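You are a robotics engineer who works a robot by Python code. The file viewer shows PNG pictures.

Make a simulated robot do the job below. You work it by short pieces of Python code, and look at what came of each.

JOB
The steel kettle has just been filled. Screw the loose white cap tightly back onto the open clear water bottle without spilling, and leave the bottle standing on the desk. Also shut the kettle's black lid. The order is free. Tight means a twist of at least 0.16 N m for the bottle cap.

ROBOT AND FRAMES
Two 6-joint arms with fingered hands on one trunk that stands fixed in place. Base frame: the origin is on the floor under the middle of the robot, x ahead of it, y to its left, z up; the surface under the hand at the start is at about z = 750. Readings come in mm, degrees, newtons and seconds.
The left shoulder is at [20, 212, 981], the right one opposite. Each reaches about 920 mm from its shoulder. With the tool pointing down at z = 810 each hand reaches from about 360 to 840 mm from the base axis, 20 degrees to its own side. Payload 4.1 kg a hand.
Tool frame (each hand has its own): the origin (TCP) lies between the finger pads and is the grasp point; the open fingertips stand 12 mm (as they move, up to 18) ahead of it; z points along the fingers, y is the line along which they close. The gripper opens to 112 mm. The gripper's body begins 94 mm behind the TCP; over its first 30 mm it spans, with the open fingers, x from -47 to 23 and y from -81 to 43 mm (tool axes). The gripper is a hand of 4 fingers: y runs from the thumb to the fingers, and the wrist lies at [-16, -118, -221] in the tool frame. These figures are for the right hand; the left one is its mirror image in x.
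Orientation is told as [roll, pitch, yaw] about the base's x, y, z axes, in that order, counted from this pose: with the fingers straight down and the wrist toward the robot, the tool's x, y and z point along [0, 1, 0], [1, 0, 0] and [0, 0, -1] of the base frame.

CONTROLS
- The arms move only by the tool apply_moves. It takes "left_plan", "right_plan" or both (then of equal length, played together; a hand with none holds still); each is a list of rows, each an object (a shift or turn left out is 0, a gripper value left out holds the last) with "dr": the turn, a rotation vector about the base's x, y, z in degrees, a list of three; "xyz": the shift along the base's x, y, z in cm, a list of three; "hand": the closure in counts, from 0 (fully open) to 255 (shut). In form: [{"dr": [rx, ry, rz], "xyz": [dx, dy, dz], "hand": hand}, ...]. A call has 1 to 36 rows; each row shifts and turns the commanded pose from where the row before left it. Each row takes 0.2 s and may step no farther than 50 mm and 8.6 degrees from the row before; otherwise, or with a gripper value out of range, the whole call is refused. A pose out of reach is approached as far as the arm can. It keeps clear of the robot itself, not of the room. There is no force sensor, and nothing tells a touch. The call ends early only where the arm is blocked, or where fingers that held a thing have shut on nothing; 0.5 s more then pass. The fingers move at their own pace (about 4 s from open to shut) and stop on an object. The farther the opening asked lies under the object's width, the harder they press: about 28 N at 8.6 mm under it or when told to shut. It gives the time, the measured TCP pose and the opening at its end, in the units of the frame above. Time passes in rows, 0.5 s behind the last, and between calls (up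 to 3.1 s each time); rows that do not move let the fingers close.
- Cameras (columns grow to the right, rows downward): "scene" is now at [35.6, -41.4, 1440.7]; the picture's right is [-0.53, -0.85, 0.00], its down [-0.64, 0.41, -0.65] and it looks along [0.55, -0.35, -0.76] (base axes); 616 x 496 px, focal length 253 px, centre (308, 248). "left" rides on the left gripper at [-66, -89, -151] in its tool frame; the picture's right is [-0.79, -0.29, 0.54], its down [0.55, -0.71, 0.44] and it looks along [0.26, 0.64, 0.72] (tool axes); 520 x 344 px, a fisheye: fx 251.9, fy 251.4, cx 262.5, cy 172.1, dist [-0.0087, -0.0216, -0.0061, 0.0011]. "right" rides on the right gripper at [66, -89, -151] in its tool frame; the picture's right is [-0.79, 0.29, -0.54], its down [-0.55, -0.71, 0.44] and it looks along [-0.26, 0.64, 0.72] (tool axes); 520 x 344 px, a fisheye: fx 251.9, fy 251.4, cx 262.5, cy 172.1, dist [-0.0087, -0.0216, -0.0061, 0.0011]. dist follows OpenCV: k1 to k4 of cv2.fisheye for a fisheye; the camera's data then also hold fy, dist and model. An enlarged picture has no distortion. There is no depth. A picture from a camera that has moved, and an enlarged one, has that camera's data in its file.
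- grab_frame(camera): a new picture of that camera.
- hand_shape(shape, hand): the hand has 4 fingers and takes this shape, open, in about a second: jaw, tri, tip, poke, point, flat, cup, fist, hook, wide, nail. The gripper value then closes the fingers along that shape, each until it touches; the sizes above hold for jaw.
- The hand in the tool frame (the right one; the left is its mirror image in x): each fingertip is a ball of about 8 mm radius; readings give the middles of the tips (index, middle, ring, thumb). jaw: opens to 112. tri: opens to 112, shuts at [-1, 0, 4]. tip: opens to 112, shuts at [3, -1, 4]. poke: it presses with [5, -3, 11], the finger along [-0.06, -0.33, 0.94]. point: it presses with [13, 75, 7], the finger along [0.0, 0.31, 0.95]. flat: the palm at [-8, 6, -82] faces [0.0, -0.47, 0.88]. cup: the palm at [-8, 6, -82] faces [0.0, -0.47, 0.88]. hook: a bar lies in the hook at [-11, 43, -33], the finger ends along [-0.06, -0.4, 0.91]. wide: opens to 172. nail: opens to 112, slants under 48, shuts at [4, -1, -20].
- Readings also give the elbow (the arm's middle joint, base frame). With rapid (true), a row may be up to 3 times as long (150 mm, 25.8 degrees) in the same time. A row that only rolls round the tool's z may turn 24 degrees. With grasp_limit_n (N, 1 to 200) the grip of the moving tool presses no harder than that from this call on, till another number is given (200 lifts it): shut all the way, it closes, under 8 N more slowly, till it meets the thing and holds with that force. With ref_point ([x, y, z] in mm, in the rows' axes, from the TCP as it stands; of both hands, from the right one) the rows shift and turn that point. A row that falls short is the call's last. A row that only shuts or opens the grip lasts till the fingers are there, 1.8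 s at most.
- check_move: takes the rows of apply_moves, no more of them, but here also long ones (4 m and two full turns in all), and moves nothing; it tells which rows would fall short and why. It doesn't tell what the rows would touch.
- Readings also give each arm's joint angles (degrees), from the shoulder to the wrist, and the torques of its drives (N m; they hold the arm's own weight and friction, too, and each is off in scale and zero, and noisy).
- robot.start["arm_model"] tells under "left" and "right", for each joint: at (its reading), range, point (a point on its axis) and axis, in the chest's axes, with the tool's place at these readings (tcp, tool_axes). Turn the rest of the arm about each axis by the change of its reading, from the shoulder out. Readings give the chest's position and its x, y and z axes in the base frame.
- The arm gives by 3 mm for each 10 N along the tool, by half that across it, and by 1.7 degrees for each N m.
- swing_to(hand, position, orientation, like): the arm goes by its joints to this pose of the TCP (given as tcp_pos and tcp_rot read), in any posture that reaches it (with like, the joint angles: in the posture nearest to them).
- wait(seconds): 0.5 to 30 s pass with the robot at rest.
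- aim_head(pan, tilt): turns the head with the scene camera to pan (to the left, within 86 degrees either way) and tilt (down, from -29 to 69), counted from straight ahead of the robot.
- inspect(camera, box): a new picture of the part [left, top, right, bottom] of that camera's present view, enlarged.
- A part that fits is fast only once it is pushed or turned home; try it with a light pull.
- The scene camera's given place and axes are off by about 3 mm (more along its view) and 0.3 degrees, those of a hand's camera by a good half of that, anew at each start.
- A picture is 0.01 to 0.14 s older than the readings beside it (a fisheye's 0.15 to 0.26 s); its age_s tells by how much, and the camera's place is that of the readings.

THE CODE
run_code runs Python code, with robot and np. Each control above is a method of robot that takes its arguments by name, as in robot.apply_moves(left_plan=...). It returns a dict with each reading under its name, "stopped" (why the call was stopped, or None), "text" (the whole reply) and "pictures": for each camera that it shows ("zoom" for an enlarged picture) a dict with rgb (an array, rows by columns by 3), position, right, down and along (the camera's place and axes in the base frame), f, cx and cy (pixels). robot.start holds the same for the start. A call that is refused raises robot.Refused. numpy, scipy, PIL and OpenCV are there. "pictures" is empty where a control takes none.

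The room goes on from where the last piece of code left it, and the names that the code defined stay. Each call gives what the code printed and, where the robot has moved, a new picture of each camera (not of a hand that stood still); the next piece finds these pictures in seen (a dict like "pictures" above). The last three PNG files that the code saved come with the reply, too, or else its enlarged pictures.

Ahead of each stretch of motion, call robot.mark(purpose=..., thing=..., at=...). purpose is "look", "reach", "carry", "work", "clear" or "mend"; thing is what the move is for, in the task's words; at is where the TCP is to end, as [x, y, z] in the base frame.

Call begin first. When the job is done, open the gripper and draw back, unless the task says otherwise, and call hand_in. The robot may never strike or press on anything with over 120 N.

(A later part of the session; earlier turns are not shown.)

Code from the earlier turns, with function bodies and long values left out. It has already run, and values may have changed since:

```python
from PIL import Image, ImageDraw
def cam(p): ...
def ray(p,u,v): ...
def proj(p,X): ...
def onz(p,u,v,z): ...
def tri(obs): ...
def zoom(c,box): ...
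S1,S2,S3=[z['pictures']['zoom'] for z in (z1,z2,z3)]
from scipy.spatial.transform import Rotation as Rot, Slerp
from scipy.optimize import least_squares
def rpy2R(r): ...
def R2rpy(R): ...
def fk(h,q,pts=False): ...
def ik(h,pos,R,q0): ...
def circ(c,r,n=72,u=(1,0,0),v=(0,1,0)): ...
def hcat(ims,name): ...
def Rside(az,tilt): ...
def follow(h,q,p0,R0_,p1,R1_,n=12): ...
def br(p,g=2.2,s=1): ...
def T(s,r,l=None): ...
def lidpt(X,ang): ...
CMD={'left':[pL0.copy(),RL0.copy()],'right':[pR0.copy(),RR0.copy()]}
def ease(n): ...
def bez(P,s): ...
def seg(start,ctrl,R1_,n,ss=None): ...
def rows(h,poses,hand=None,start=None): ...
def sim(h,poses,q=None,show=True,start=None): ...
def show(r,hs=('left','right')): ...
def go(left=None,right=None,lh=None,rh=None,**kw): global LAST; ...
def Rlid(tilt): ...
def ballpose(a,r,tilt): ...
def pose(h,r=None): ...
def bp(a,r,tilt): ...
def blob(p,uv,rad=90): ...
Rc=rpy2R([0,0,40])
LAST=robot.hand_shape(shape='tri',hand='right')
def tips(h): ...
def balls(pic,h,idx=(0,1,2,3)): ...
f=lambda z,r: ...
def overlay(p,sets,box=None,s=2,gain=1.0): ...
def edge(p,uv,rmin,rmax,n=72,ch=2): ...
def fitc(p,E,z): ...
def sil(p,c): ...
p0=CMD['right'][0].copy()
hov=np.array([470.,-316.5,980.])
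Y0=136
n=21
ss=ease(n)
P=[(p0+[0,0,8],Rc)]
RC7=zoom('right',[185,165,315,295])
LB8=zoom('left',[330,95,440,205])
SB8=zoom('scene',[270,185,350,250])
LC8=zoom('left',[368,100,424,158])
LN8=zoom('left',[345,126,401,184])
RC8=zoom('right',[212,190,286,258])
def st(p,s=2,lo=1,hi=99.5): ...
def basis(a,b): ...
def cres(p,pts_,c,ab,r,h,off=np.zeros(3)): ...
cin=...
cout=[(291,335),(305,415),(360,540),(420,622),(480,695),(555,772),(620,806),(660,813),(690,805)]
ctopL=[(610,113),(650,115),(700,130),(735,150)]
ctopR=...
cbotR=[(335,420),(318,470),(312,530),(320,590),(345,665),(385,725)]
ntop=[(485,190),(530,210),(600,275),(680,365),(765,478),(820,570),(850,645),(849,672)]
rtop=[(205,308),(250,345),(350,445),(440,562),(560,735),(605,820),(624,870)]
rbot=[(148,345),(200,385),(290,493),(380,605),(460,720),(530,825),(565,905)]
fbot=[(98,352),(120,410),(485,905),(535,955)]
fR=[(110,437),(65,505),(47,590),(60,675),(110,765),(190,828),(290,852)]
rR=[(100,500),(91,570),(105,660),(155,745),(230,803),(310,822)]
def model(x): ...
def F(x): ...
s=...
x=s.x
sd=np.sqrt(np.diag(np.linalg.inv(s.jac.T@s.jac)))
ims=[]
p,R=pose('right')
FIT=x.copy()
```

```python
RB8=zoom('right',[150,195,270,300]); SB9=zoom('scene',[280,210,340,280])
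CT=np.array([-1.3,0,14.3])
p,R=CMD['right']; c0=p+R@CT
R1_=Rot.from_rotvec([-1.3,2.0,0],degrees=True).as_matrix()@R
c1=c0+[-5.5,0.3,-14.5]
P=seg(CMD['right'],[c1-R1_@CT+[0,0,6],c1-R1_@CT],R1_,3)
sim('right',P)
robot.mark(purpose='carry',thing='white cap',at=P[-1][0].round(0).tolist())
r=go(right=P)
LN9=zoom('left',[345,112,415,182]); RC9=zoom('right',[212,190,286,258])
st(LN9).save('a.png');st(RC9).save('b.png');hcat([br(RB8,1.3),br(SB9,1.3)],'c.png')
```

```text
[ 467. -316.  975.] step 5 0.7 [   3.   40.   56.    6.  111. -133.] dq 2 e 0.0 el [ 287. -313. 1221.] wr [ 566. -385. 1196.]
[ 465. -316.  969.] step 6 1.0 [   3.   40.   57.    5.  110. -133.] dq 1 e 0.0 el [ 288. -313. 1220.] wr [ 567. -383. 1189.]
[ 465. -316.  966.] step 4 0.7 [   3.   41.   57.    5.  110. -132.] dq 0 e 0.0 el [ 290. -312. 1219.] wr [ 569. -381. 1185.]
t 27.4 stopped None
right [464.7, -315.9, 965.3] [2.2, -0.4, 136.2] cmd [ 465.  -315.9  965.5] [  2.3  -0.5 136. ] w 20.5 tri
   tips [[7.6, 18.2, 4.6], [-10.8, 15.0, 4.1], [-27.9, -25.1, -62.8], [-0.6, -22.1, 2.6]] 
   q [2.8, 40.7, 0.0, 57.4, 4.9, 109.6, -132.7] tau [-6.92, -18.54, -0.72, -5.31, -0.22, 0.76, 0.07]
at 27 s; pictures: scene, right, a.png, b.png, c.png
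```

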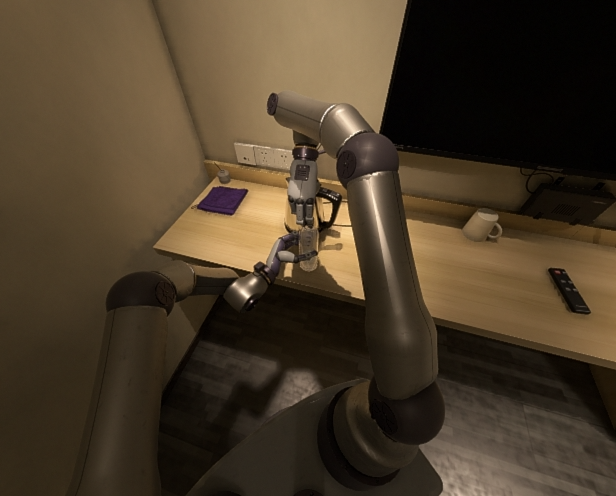

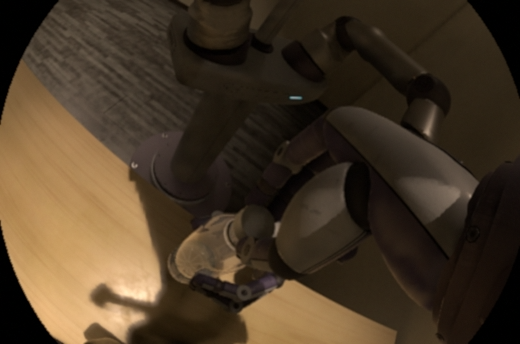

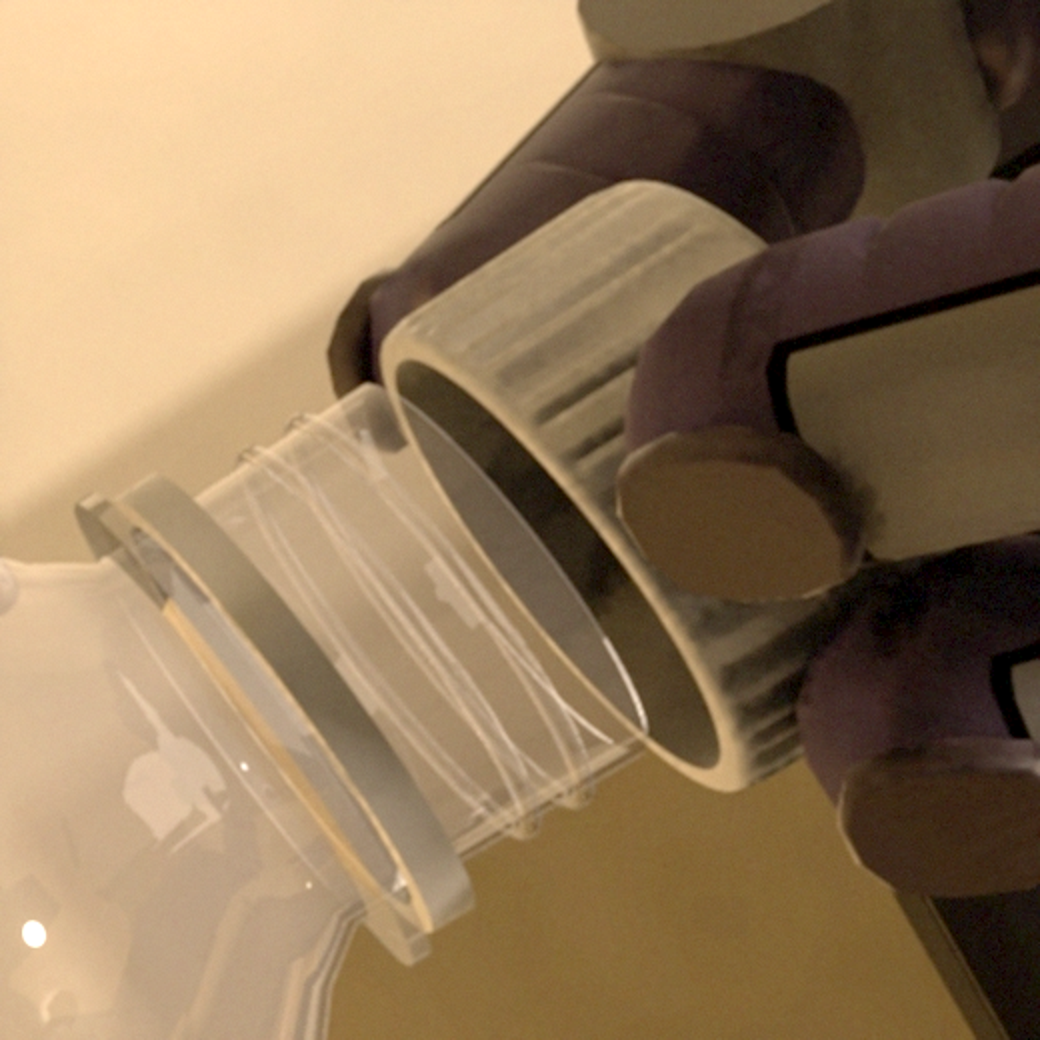

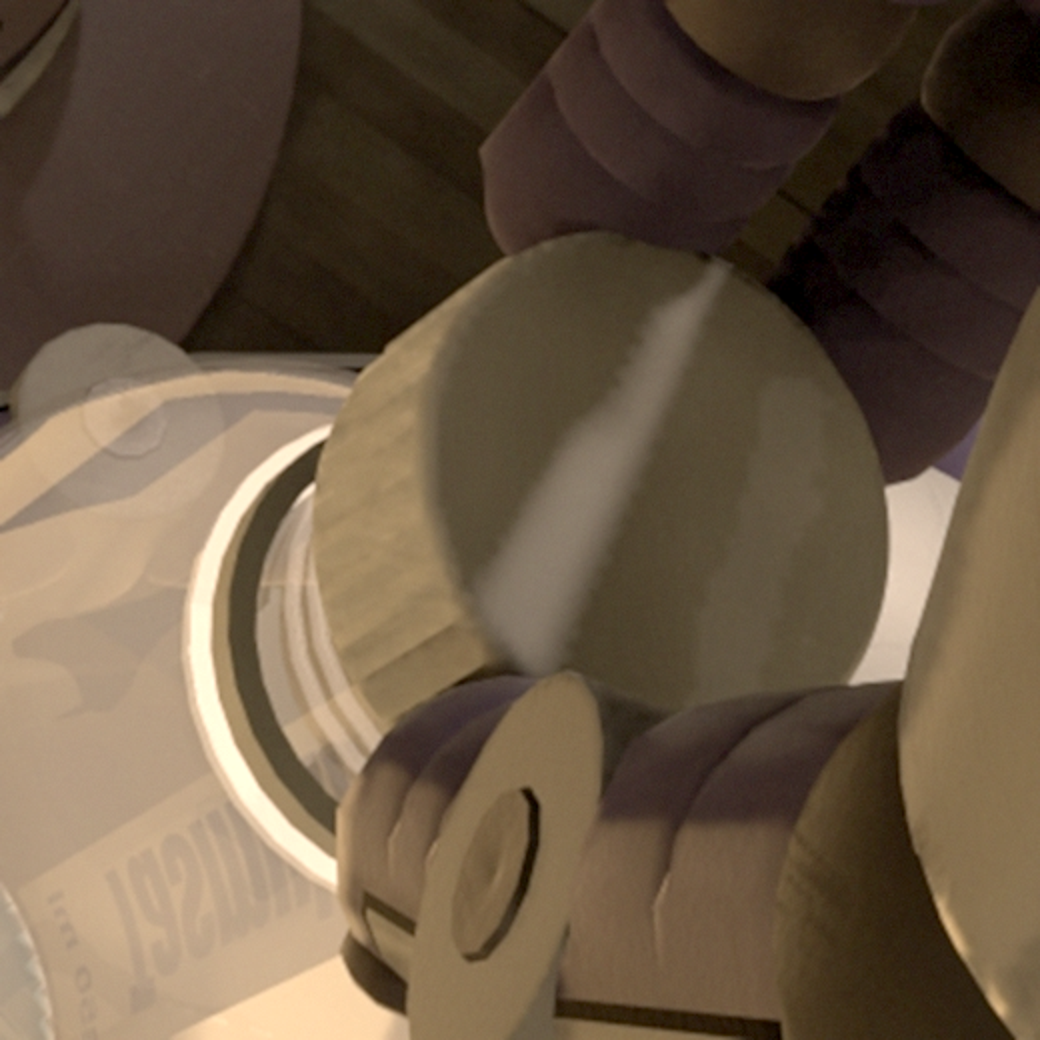

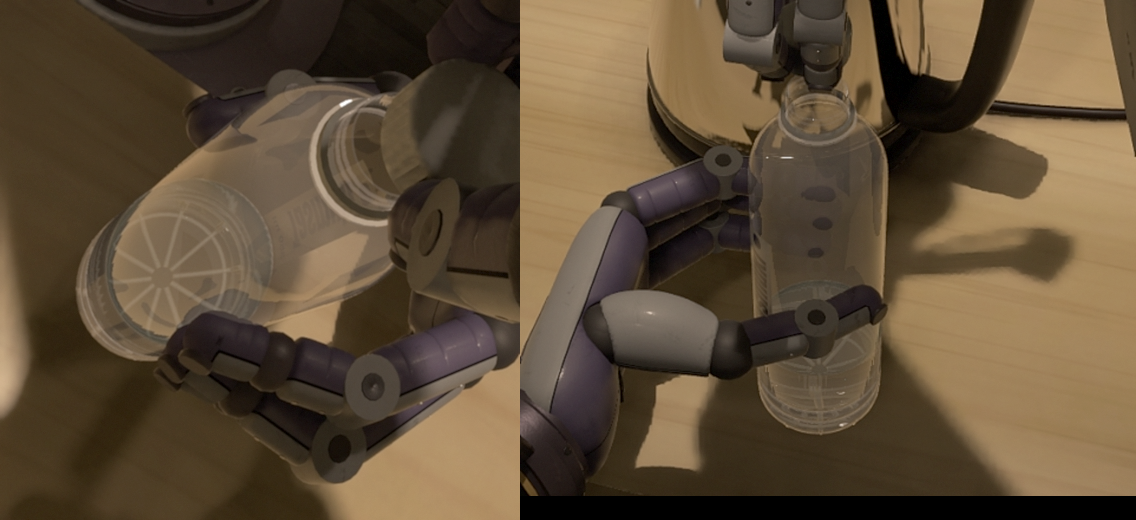

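```python
cin9=[(397,378),(403,362),(420,363),(470,397),(520,445),(580,517),(640,600),(690,678),(715,735),(719,758),(708,768),(680,757),(630,715),(570,655),(510,580),(455,500),(412,420)]
cout9=[(380,355),(385,390),(440,490),(500,578),(560,655),(660,755),(700,783),(730,793)]
ctop9=[(635,180),(670,186),(720,211),(760,240)]
fR9=[(325,425),(270,455),(215,525),(188,600),(184,660),(200,735),(245,815),(290,860),(330,887)]
rR9=[(300,456),(255,510),(232,580),(229,650),(250,725),(290,790),(330,828)]
ri,H,rn,rr,rf,h1,h2,h3=FIT[13:]
def model9(x):
    c,ca,n,na,off=x[:3],x[3:5],x[5:8],x[8:10],x[10:13]; Z=np.zeros(3)
    return [(LN9,cin9,c,ca,ri,0,Z),(LN9,cout9,c,ca,15,0.2,Z),(LN9,ctop9,c,ca,14.9,H,Z),(RC9,ctopR,c,ca,14.9,H,off),(RC9,cbotR,c,ca,15,0.2,off),
     (LN8,ntop,n,na,rn,0,Z),(LN8,rtop,n,na,rr,-h1,Z),(LN8,rbot,n,na,rr,-h2,Z),(LN8,fbot,n,na,rf,-h3,Z),(RC9,fR9,n,na,rf,-h3,off),(RC9,rR9,n,na,rr,-h1,off)]
s=least_squares(lambda x:np.r_[np.concatenate([cres(*m) for m in model9(x)])/.12,x[10:13]/2.5],np.r_[466.7,-315.3,951,-1,0,FIT[5:13]],loss='soft_l1')
x=s.x; print(x,np.std(s.fun),'cap-neck',x[:3]-x[5:8]); FIT9=x.copy()
print('star',tri([(RB8,163,277),(SB9,297,367)]),onz(RB8,163,277,769),'ring',onz(SB9,298,114,937),'before',onz(S3,300,104,937),'star scene',onz(SB9,297,367,769),onz(S3,298,362,769))
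```

```text
[ 465.73 -315.82  950.48   -1.33   -0.25  466.81 -315.33  948.52   -2.27
   -0.14   -0.79    0.62    0.89] 1.00425737519224 cap-neck [-1.08 -0.49  1.96]
star (array([ 466.44, -317.43,  774.54]), [1.9, 1.9]) [ 464.78 -317.17  769.  ] ring [ 469.96 -317.75  937.  ] before [ 474.38 -321.5   937.  ] star scene [ 471.53 -318.54  769.  ] [ 473.79 -320.53  769.  ]
at 27 s; pictures: none, as the robot has not moved
```

```python
AX=basis(-1.0,-0.35)[2]
p,R=CMD['right']; d=np.array([1.0,.4,0])
P=[(p+d-1.5*AX,R),(p+d-5*AX,R),(p+d-8*AX,R),(p+d-10.5*AX,R)]
robot.mark(purpose='carry',thing='white cap',at=P[-1][0].round(0).tolist())
r=go(right=P); show(r,['left'])
LN10=zoom('left',[340,116,410,186]); RC10=zoom('right',[212,190,286,258])
def neck(n=None,ab=(-1.5,-.2)):
    n=FIT9[5:8] if n is None else n; u,v,w=basis(*ab)
    return [circ(n-w*h1,rr,48,u,v),circ(n-w*h3,rf,48,u,v),circ(n,rn,48,u,v)]
overlay(LN10,neck(),None,2,2.5).save('a.png');st(RC10).save('b.png')
```

```text
t 28.5 stopped None
right [465.7, -316.2, 955.2] [2.2, -0.4, 136.2] cmd [ 466.1 -315.7  955. ] [  2.3  -0.5 136. ] w 20.5 tri
   tips [[7.6, 18.2, 4.6], [-10.8, 15.0, 4.1], [-27.9, -25.1, -62.8], [-0.6, -22.1, 2.6]] 
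   q [3.1, 41.1, 0.0, 58.5, 4.8, 108.1, -133.2] tau [-6.96, -17.92, -0.51, -4.08, -0.3, 0.33, 0.06]
t 28.5 stopped None
left [468.8, -326.5, 851.6] [-89.9, 0.1, -17.7] cmd [ 467.8 -324.3  850. ] [-90.   0. -18.] w 45.7 jaw
   tips [[-9.1, 26.9, 4.4], [10.9, 28.5, 3.5], [30.9, 30.0, 0.1], [0.3, -36.0, 3.7]] 
   q [-24.3, 79.5, 0.0, 79.9, 127.1, 57.4, -79.8] tau [-6.51, -21.63, -0.19, -4.1, 0.65, 1.4, -0.1]
at 29 s; pictures: scene, right, a.png, b.png
```

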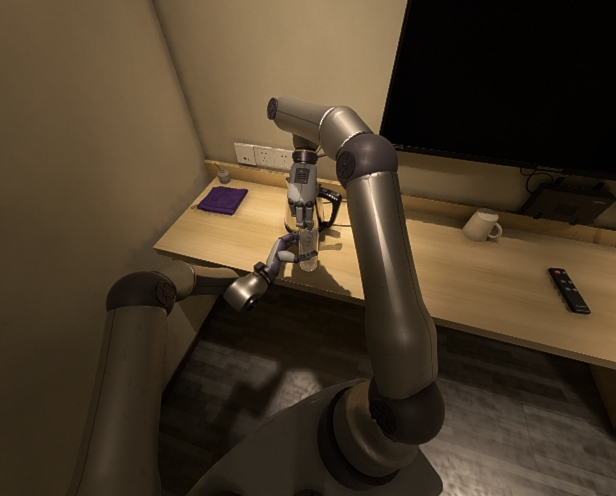

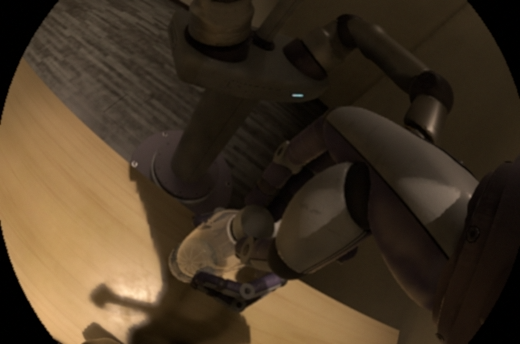

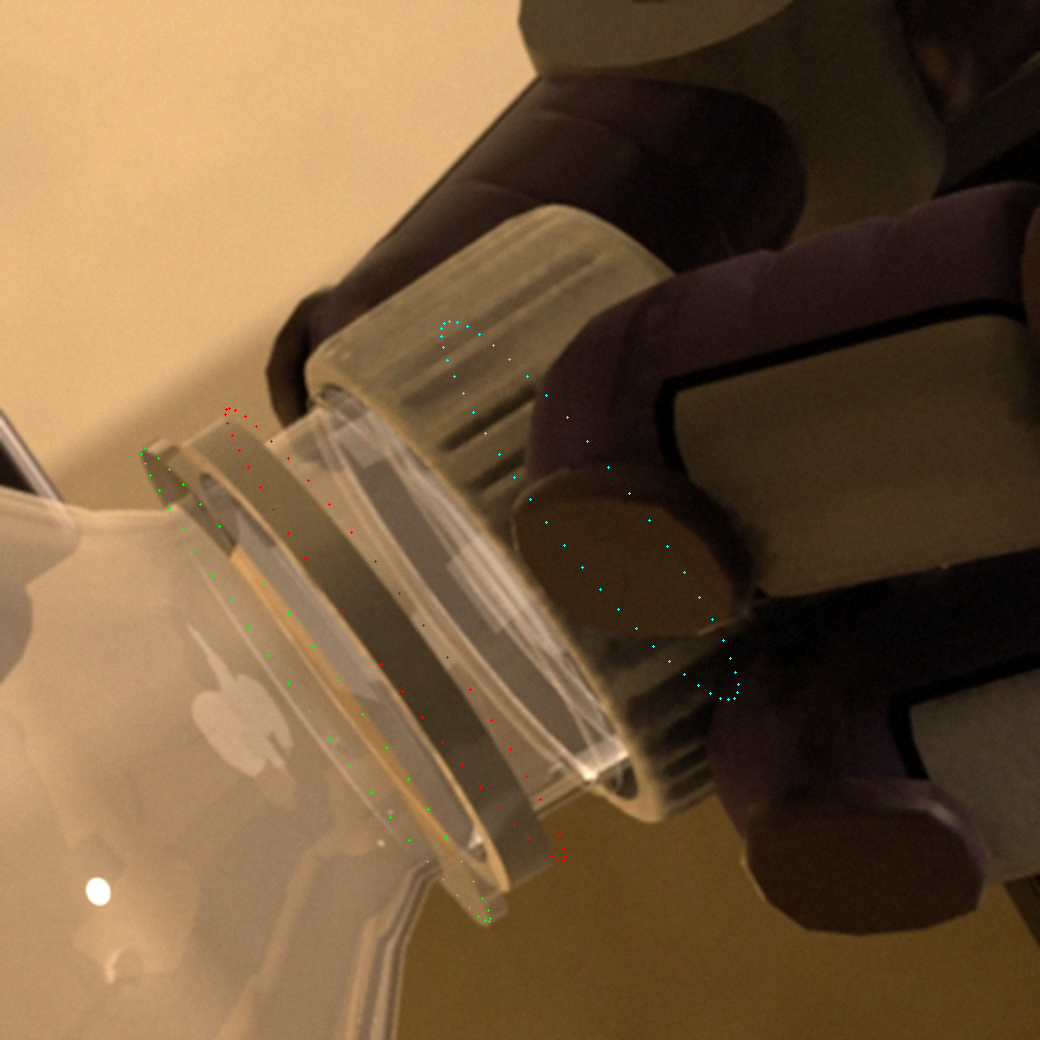

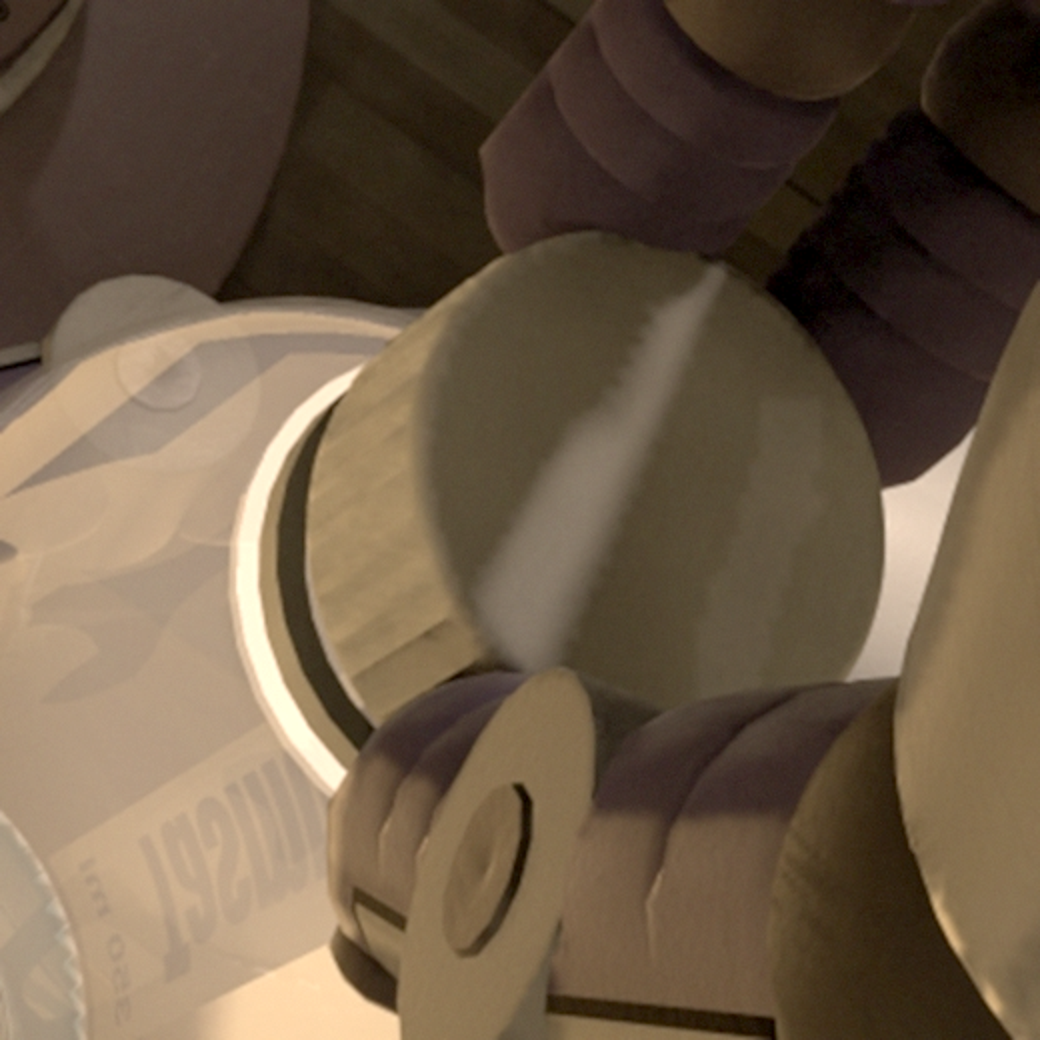

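```python
TURN=0
def twist(deg,down,shift=(0,0,0),step=8.4,**kw):
    global TURN
    p,R=CMD['right']; c=p+R@CT; n=int(np.ceil(abs(deg)/step)); P=[]
    for s in np.linspace(0,1,n+1)[1:]:
        R1_=Rot.from_rotvec(-AX*np.radians(deg*s)).as_matrix()@R
        P.append((c-AX*down*s**.7+np.array(shift)*s-R1_@CT,R1_))
    t=robot.check_move(right_plan=rows('right',P))['text']
    if 'every row is in reach' not in t: print(t); return None
    robot.mark(purpose='work',thing='white cap',at=P[-1][0].round(0).tolist())
    r=go(right=P,**kw); show(r,['left']); TURN+=deg; print('turned',TURN); return r
LOG=[]
def look():
    a=zoom('left',[340,116,410,186]); b=zoom('right',[212,190,286,258]); c=zoom('left',[140,110,400,320]); d=zoom('left',[235,165,305,235])
    LOG.append((TURN,a,b,c,d,LAST))
    overlay(a,neck(),None,2,2.5).save('a.png');st(b).save('b.png');hcat([br(c,1.4),br(LOG[0][4],1.4),br(d,1.4)],'c.png')
look()
r=twist(75,2.0); look()
```

```text
t 30.8 stopped None
right [466.5, -315.3, 954.1] [0.9, -0.7, 61.1] cmd [ 465.5 -314.8  953. ] [ 1.1 -0.8 61. ] w 20.4 tri
   tips [[8.3, 17.3, 5.8], [-10.8, 15.0, 4.1], [-27.9, -25.1, -62.8], [-0.6, -22.1, 2.6]] 
   q [11.1, 19.0, 0.0, 91.2, 19.9, 57.2, -84.0] tau [-5.26, -13.02, -0.5, -3.32, -0.13, 0.08, 0.18]
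t 30.8 stopped None
left [468.6, -326.4, 851.7] [-89.8, 0.1, -17.8] cmd [ 467.8 -324.3  850. ] [-90.   0. -18.] w 45.2 jaw
   tips [[-9.2, 26.9, 4.9], [10.9, 28.5, 3.5], [30.9, 30.0, 0.1], [0.3, -36.0, 3.7]] 
   q [-24.2, 79.5, 0.0, 79.9, 127.0, 57.5, -79.7] tau [-6.77, -22.37, -0.31, -4.47, 1.0, 1.32, -0.16]
turned 75
at 31 s; pictures: scene, right, a.png, b.png, c.png
```

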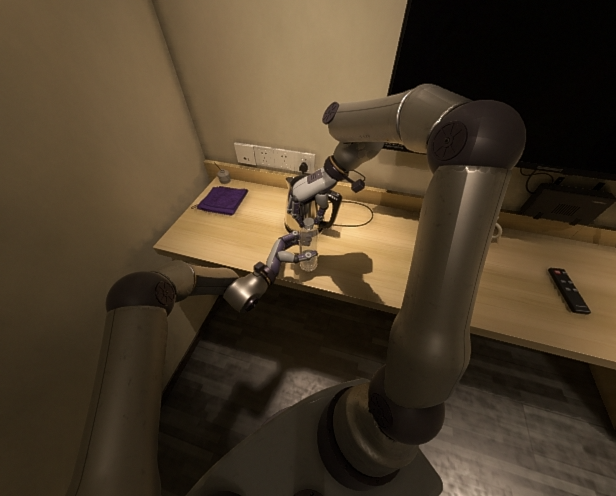

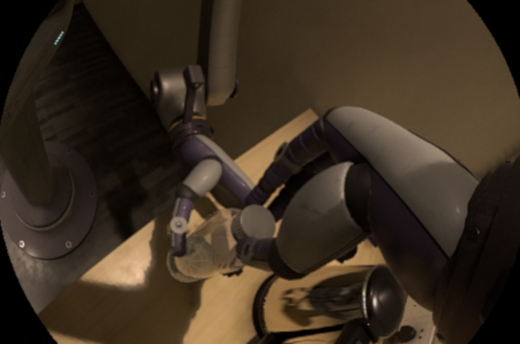

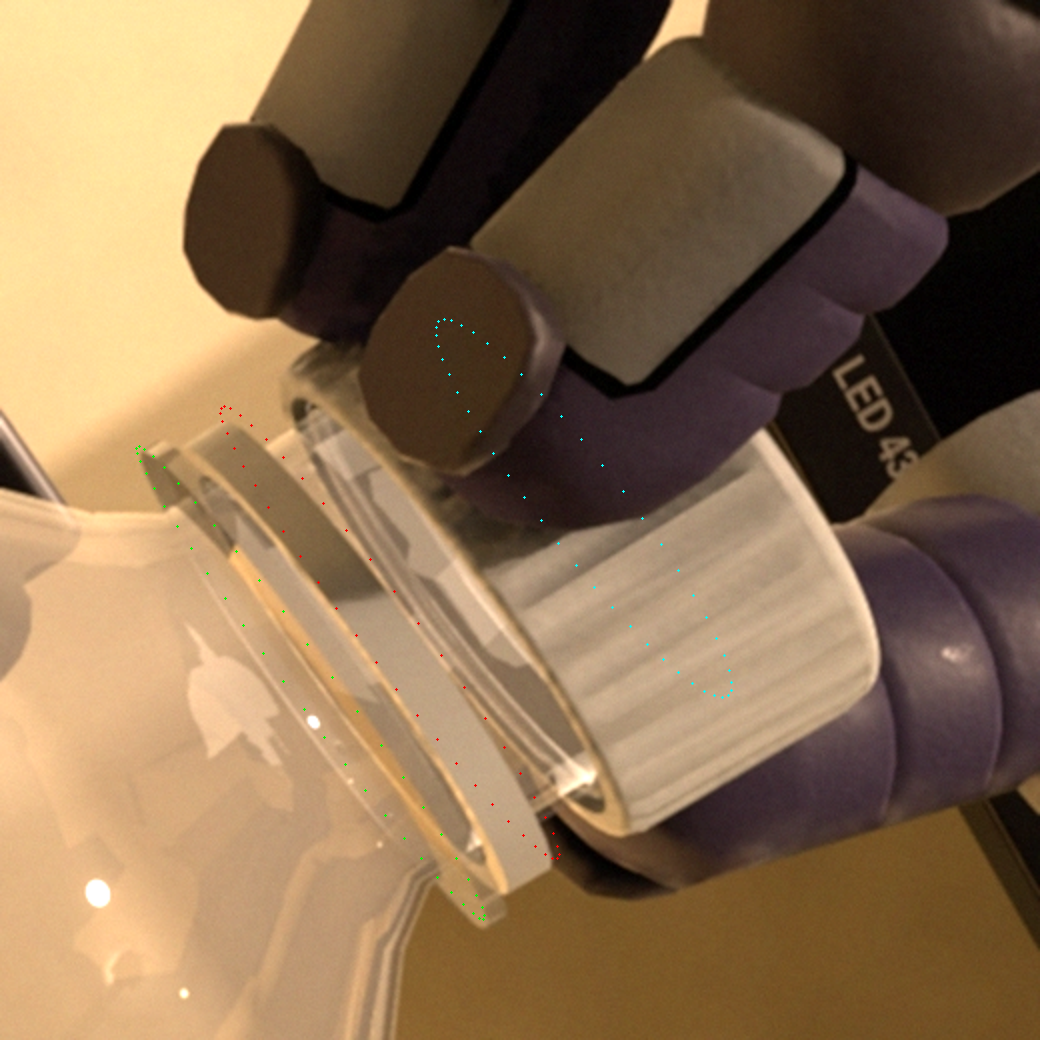

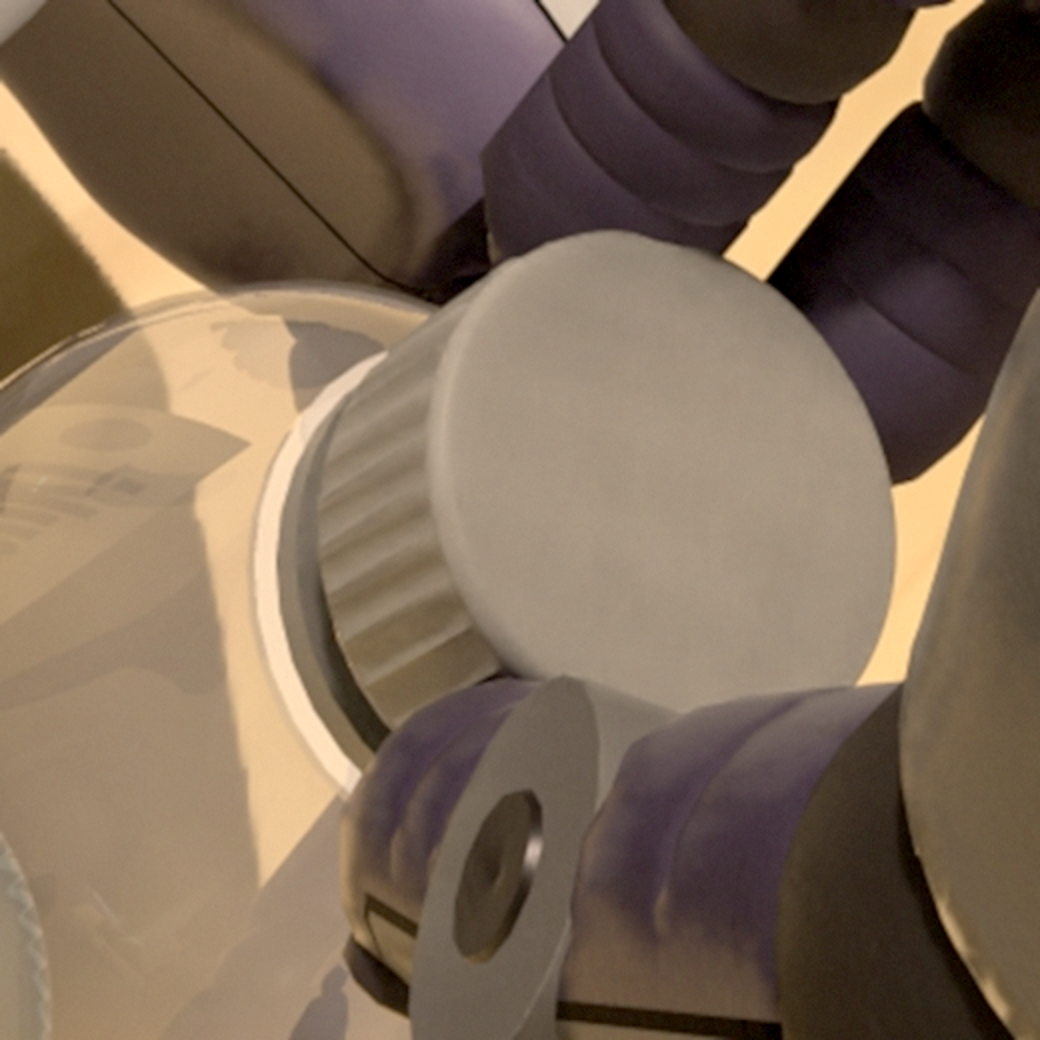

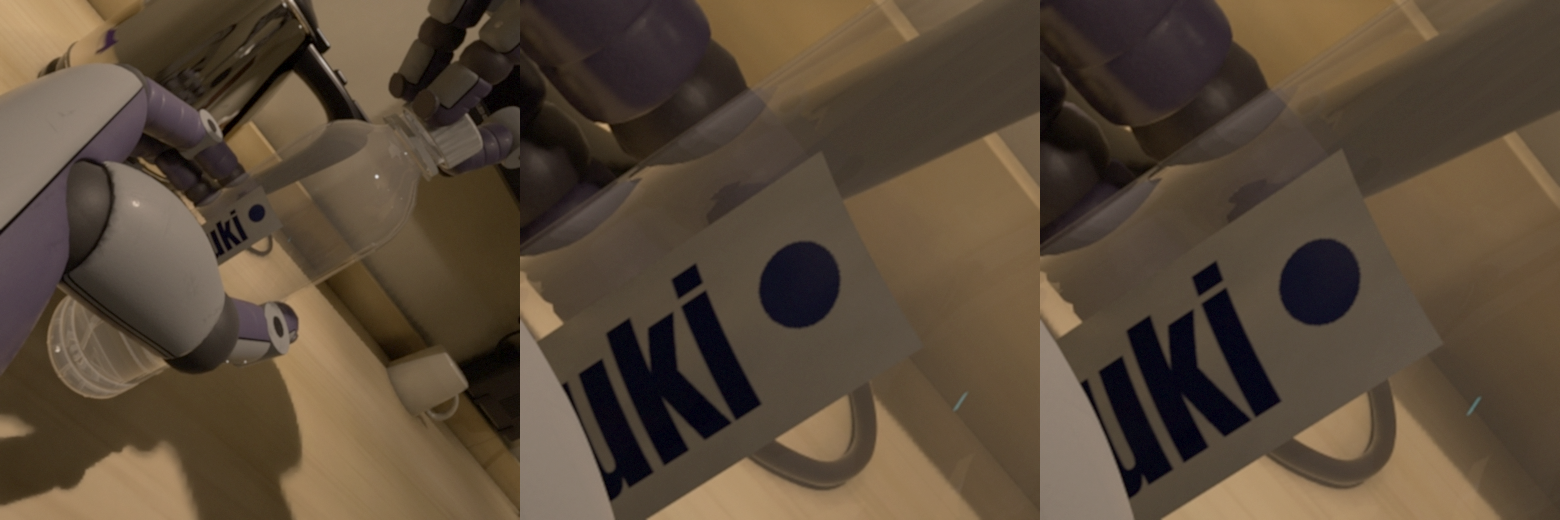

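```python
def twist(deg,down,shift=(0,0,0),step=8.4,dq=13,**kw):
    global TURN
    p,R=CMD['right']; c=p+R@CT
    def at(s):
        R1_=Rot.from_rotvec(-AX*np.radians(deg*s)).as_matrix()@R
        return (c-AX*down*s+np.array(shift)*s-R1_@CT,R1_)
    S=np.linspace(0,1,int(abs(deg)/2)+2); q,_=ik('right',p,R,LAST['right_joint angles']); cost=[0]
    for s in S[1:]:
        q1,e=ik('right',*at(s),q); cost.append(cost[-1]+max(abs(deg)*S[1]/step,abs(q1-q).max()/dq)); q=q1
    n=int(np.ceil(cost[-1])); P=[at(s) for s in np.interp(np.linspace(0,cost[-1],n+1)[1:],cost,S)]
    print('rows',n,'end q',q.round(0))
    t=robot.check_move(right_plan=rows('right',P))['text']
    if 'every row is in reach' not in t: print(t); return None
    robot.mark(purpose='work',thing='white cap',at=P[-1][0].round(0).tolist())
    r=go(right=P,**kw); show(r,['left']); TURN+=deg; print('turned',TURN); return r
r=twist(115,1.2); look()
```

```text
rows 21 end q [-10.  13.   0. 133. -83.  53. 125.]
t 35.4 stopped None
right [466.7, -315.8, 952.7] [1.4, -2.6, -53.8] cmd [ 466.9 -314.1  951.8] [  1.5  -2.5 -54. ] w 20.9 tri
   tips [[8.3, 17.8, 3.8], [-10.8, 15.0, 4.1], [-27.9, -25.1, -62.8], [1.1, -21.1, 2.6]] 
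   q [-9.6, 12.5, 0.0, 132.8, -82.9, 52.9, 124.8] tau [-4.04, -7.74, -0.57, -2.7, -0.03, -0.2, 0.04]
t 35.4 stopped None
left [468.8, -326.0, 851.7] [-89.9, -0.1, -17.7] cmd [ 467.8 -324.3  850. ] [-90.   0. -18.] w 45.3 jaw
   tips [[-7.4, 27.6, 4.7], [10.9, 28.5, 3.5], [30.9, 30.0, 0.1], [0.3, -36.0, 3.7]] 
   q [-24.2, 79.6, 0.0, 79.9, 127.0, 57.6, -79.8] tau [-7.41, -21.94, -0.41, -4.68, 0.83, 1.32, -0.14]
turned 190
at 35 s; pictures: scene, right, a.png, b.png, c.png
```

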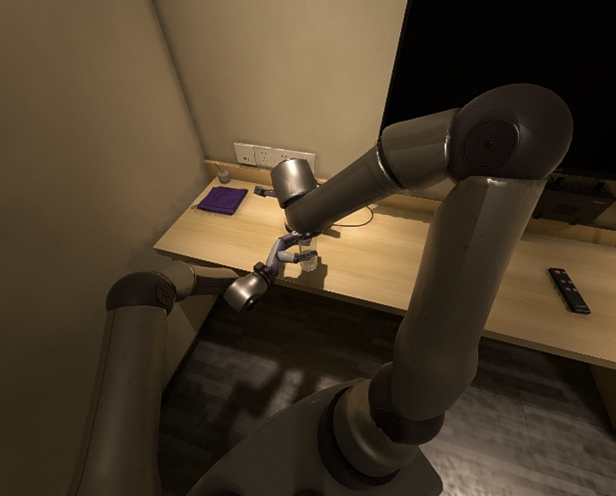

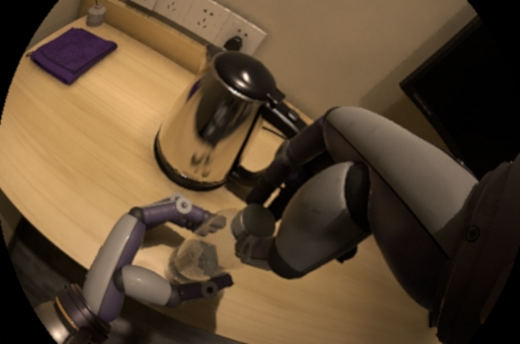

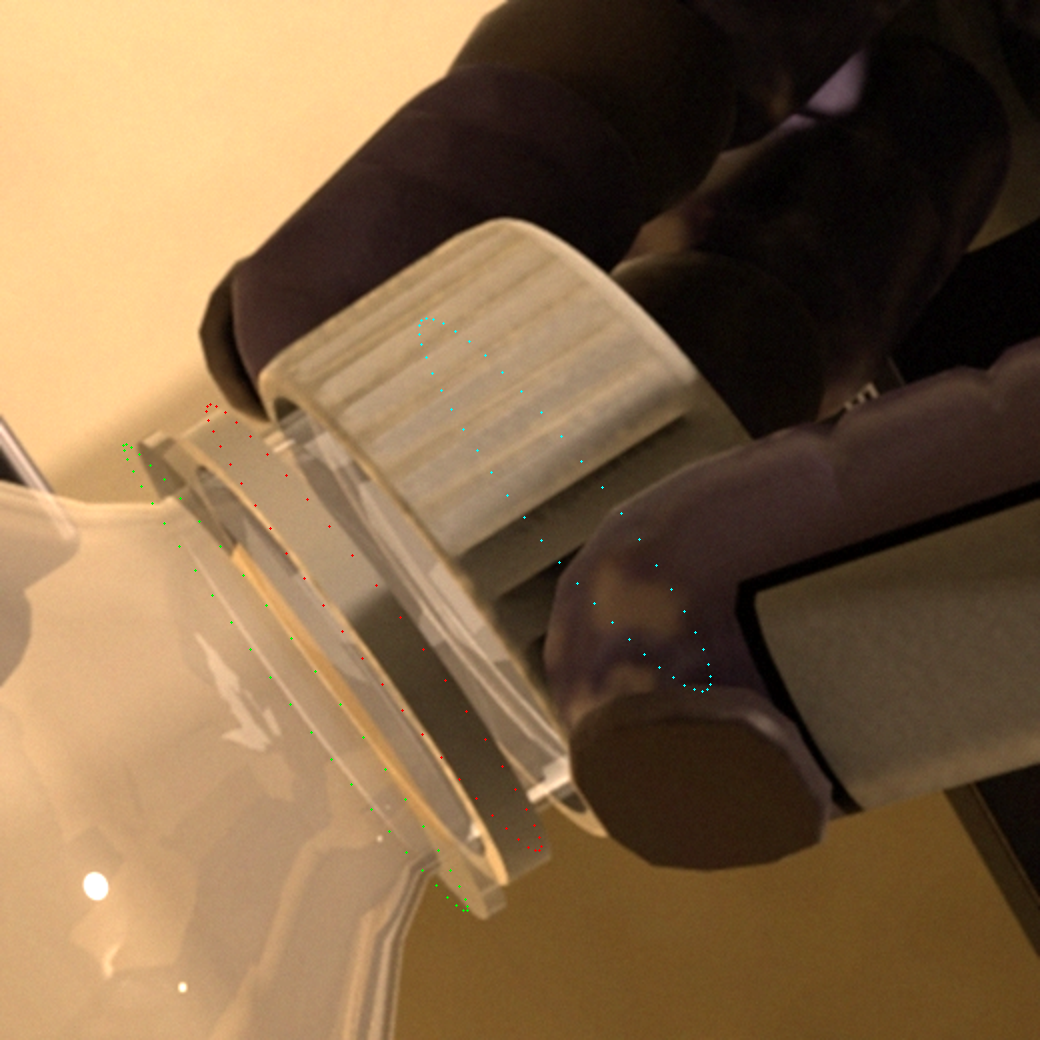

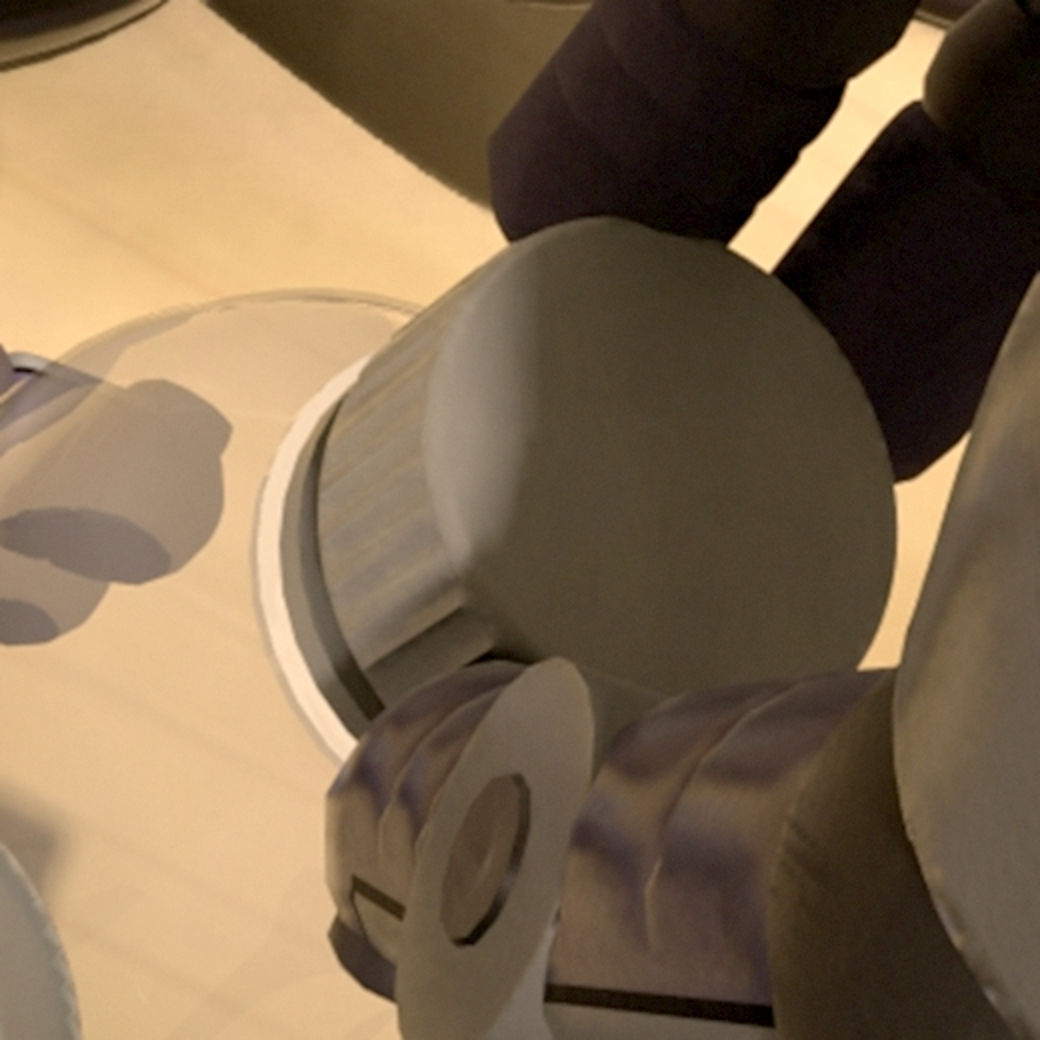

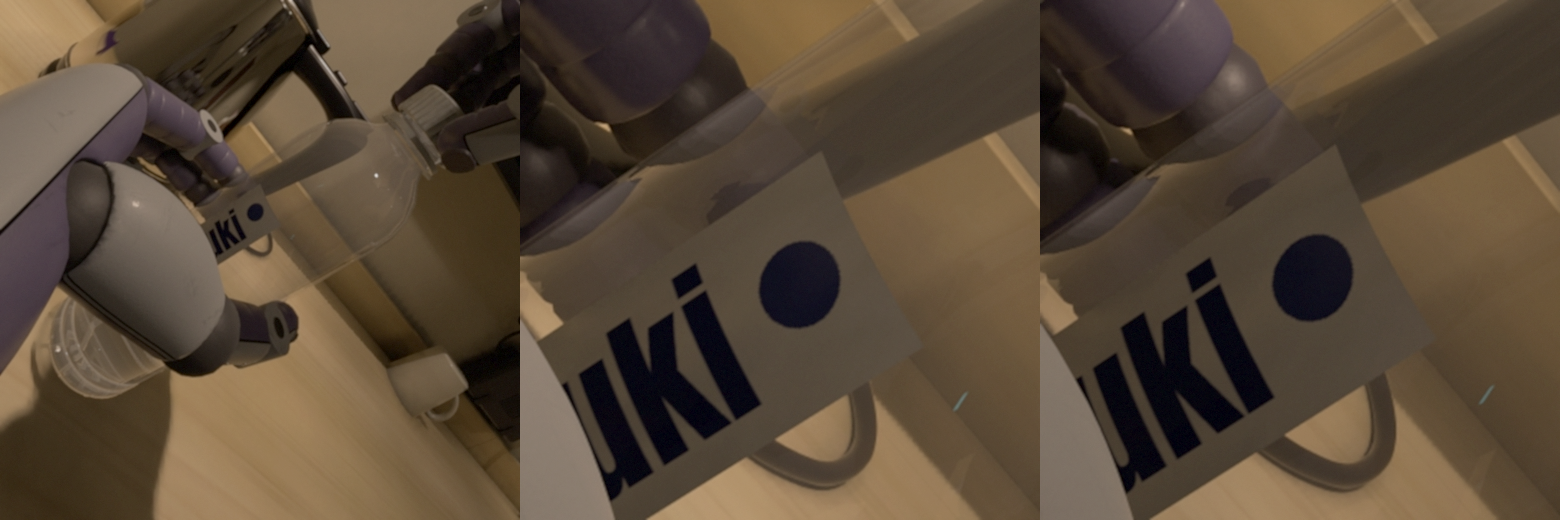

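```python
r=twist(88,0.9,shift=(0,-.5,0)); look()
```

```text
rows 11 end q [-12.  38.   0.  86. -34. 100. 168.]
t 37.9 stopped None
right [466.6, -315.6, 952.7] [2.8, -1.6, -142.1] cmd [ 467.2 -315.8  950.9] [   2.9   -1.8 -142. ] w 20.8 tri
   tips [[8.3, 17.8, 3.8], [-10.8, 15.0, 4.1], [-27.9, -25.1, -62.8], [1.1, -21.6, 2.8]] 
   q [-11.9, 37.3, 0.0, 85.9, -33.7, 99.9, 167.9] tau [-5.08, -13.54, -0.55, -3.92, -0.59, 0.07, 0.08]
t 37.9 stopped None
left [468.7, -326.7, 851.5] [-89.8, -0.1, -17.8] cmd [ 467.8 -324.3  850. ] [-90.   0. -18.] w 45.1 jaw
   tips [[-8.9, 28.6, 5.3], [11.2, 28.2, 4.3], [30.9, 30.0, 0.1], [-0.8, -35.5, 3.0]] 
   q [-24.3, 79.6, 0.0, 79.8, 127.0, 57.5, -79.7] tau [-6.95, -22.09, -0.63, -4.53, 0.51, 1.77, -0.04]
turned 278
at 38 s; pictures: scene, right, a.png, b.png, c.png
```

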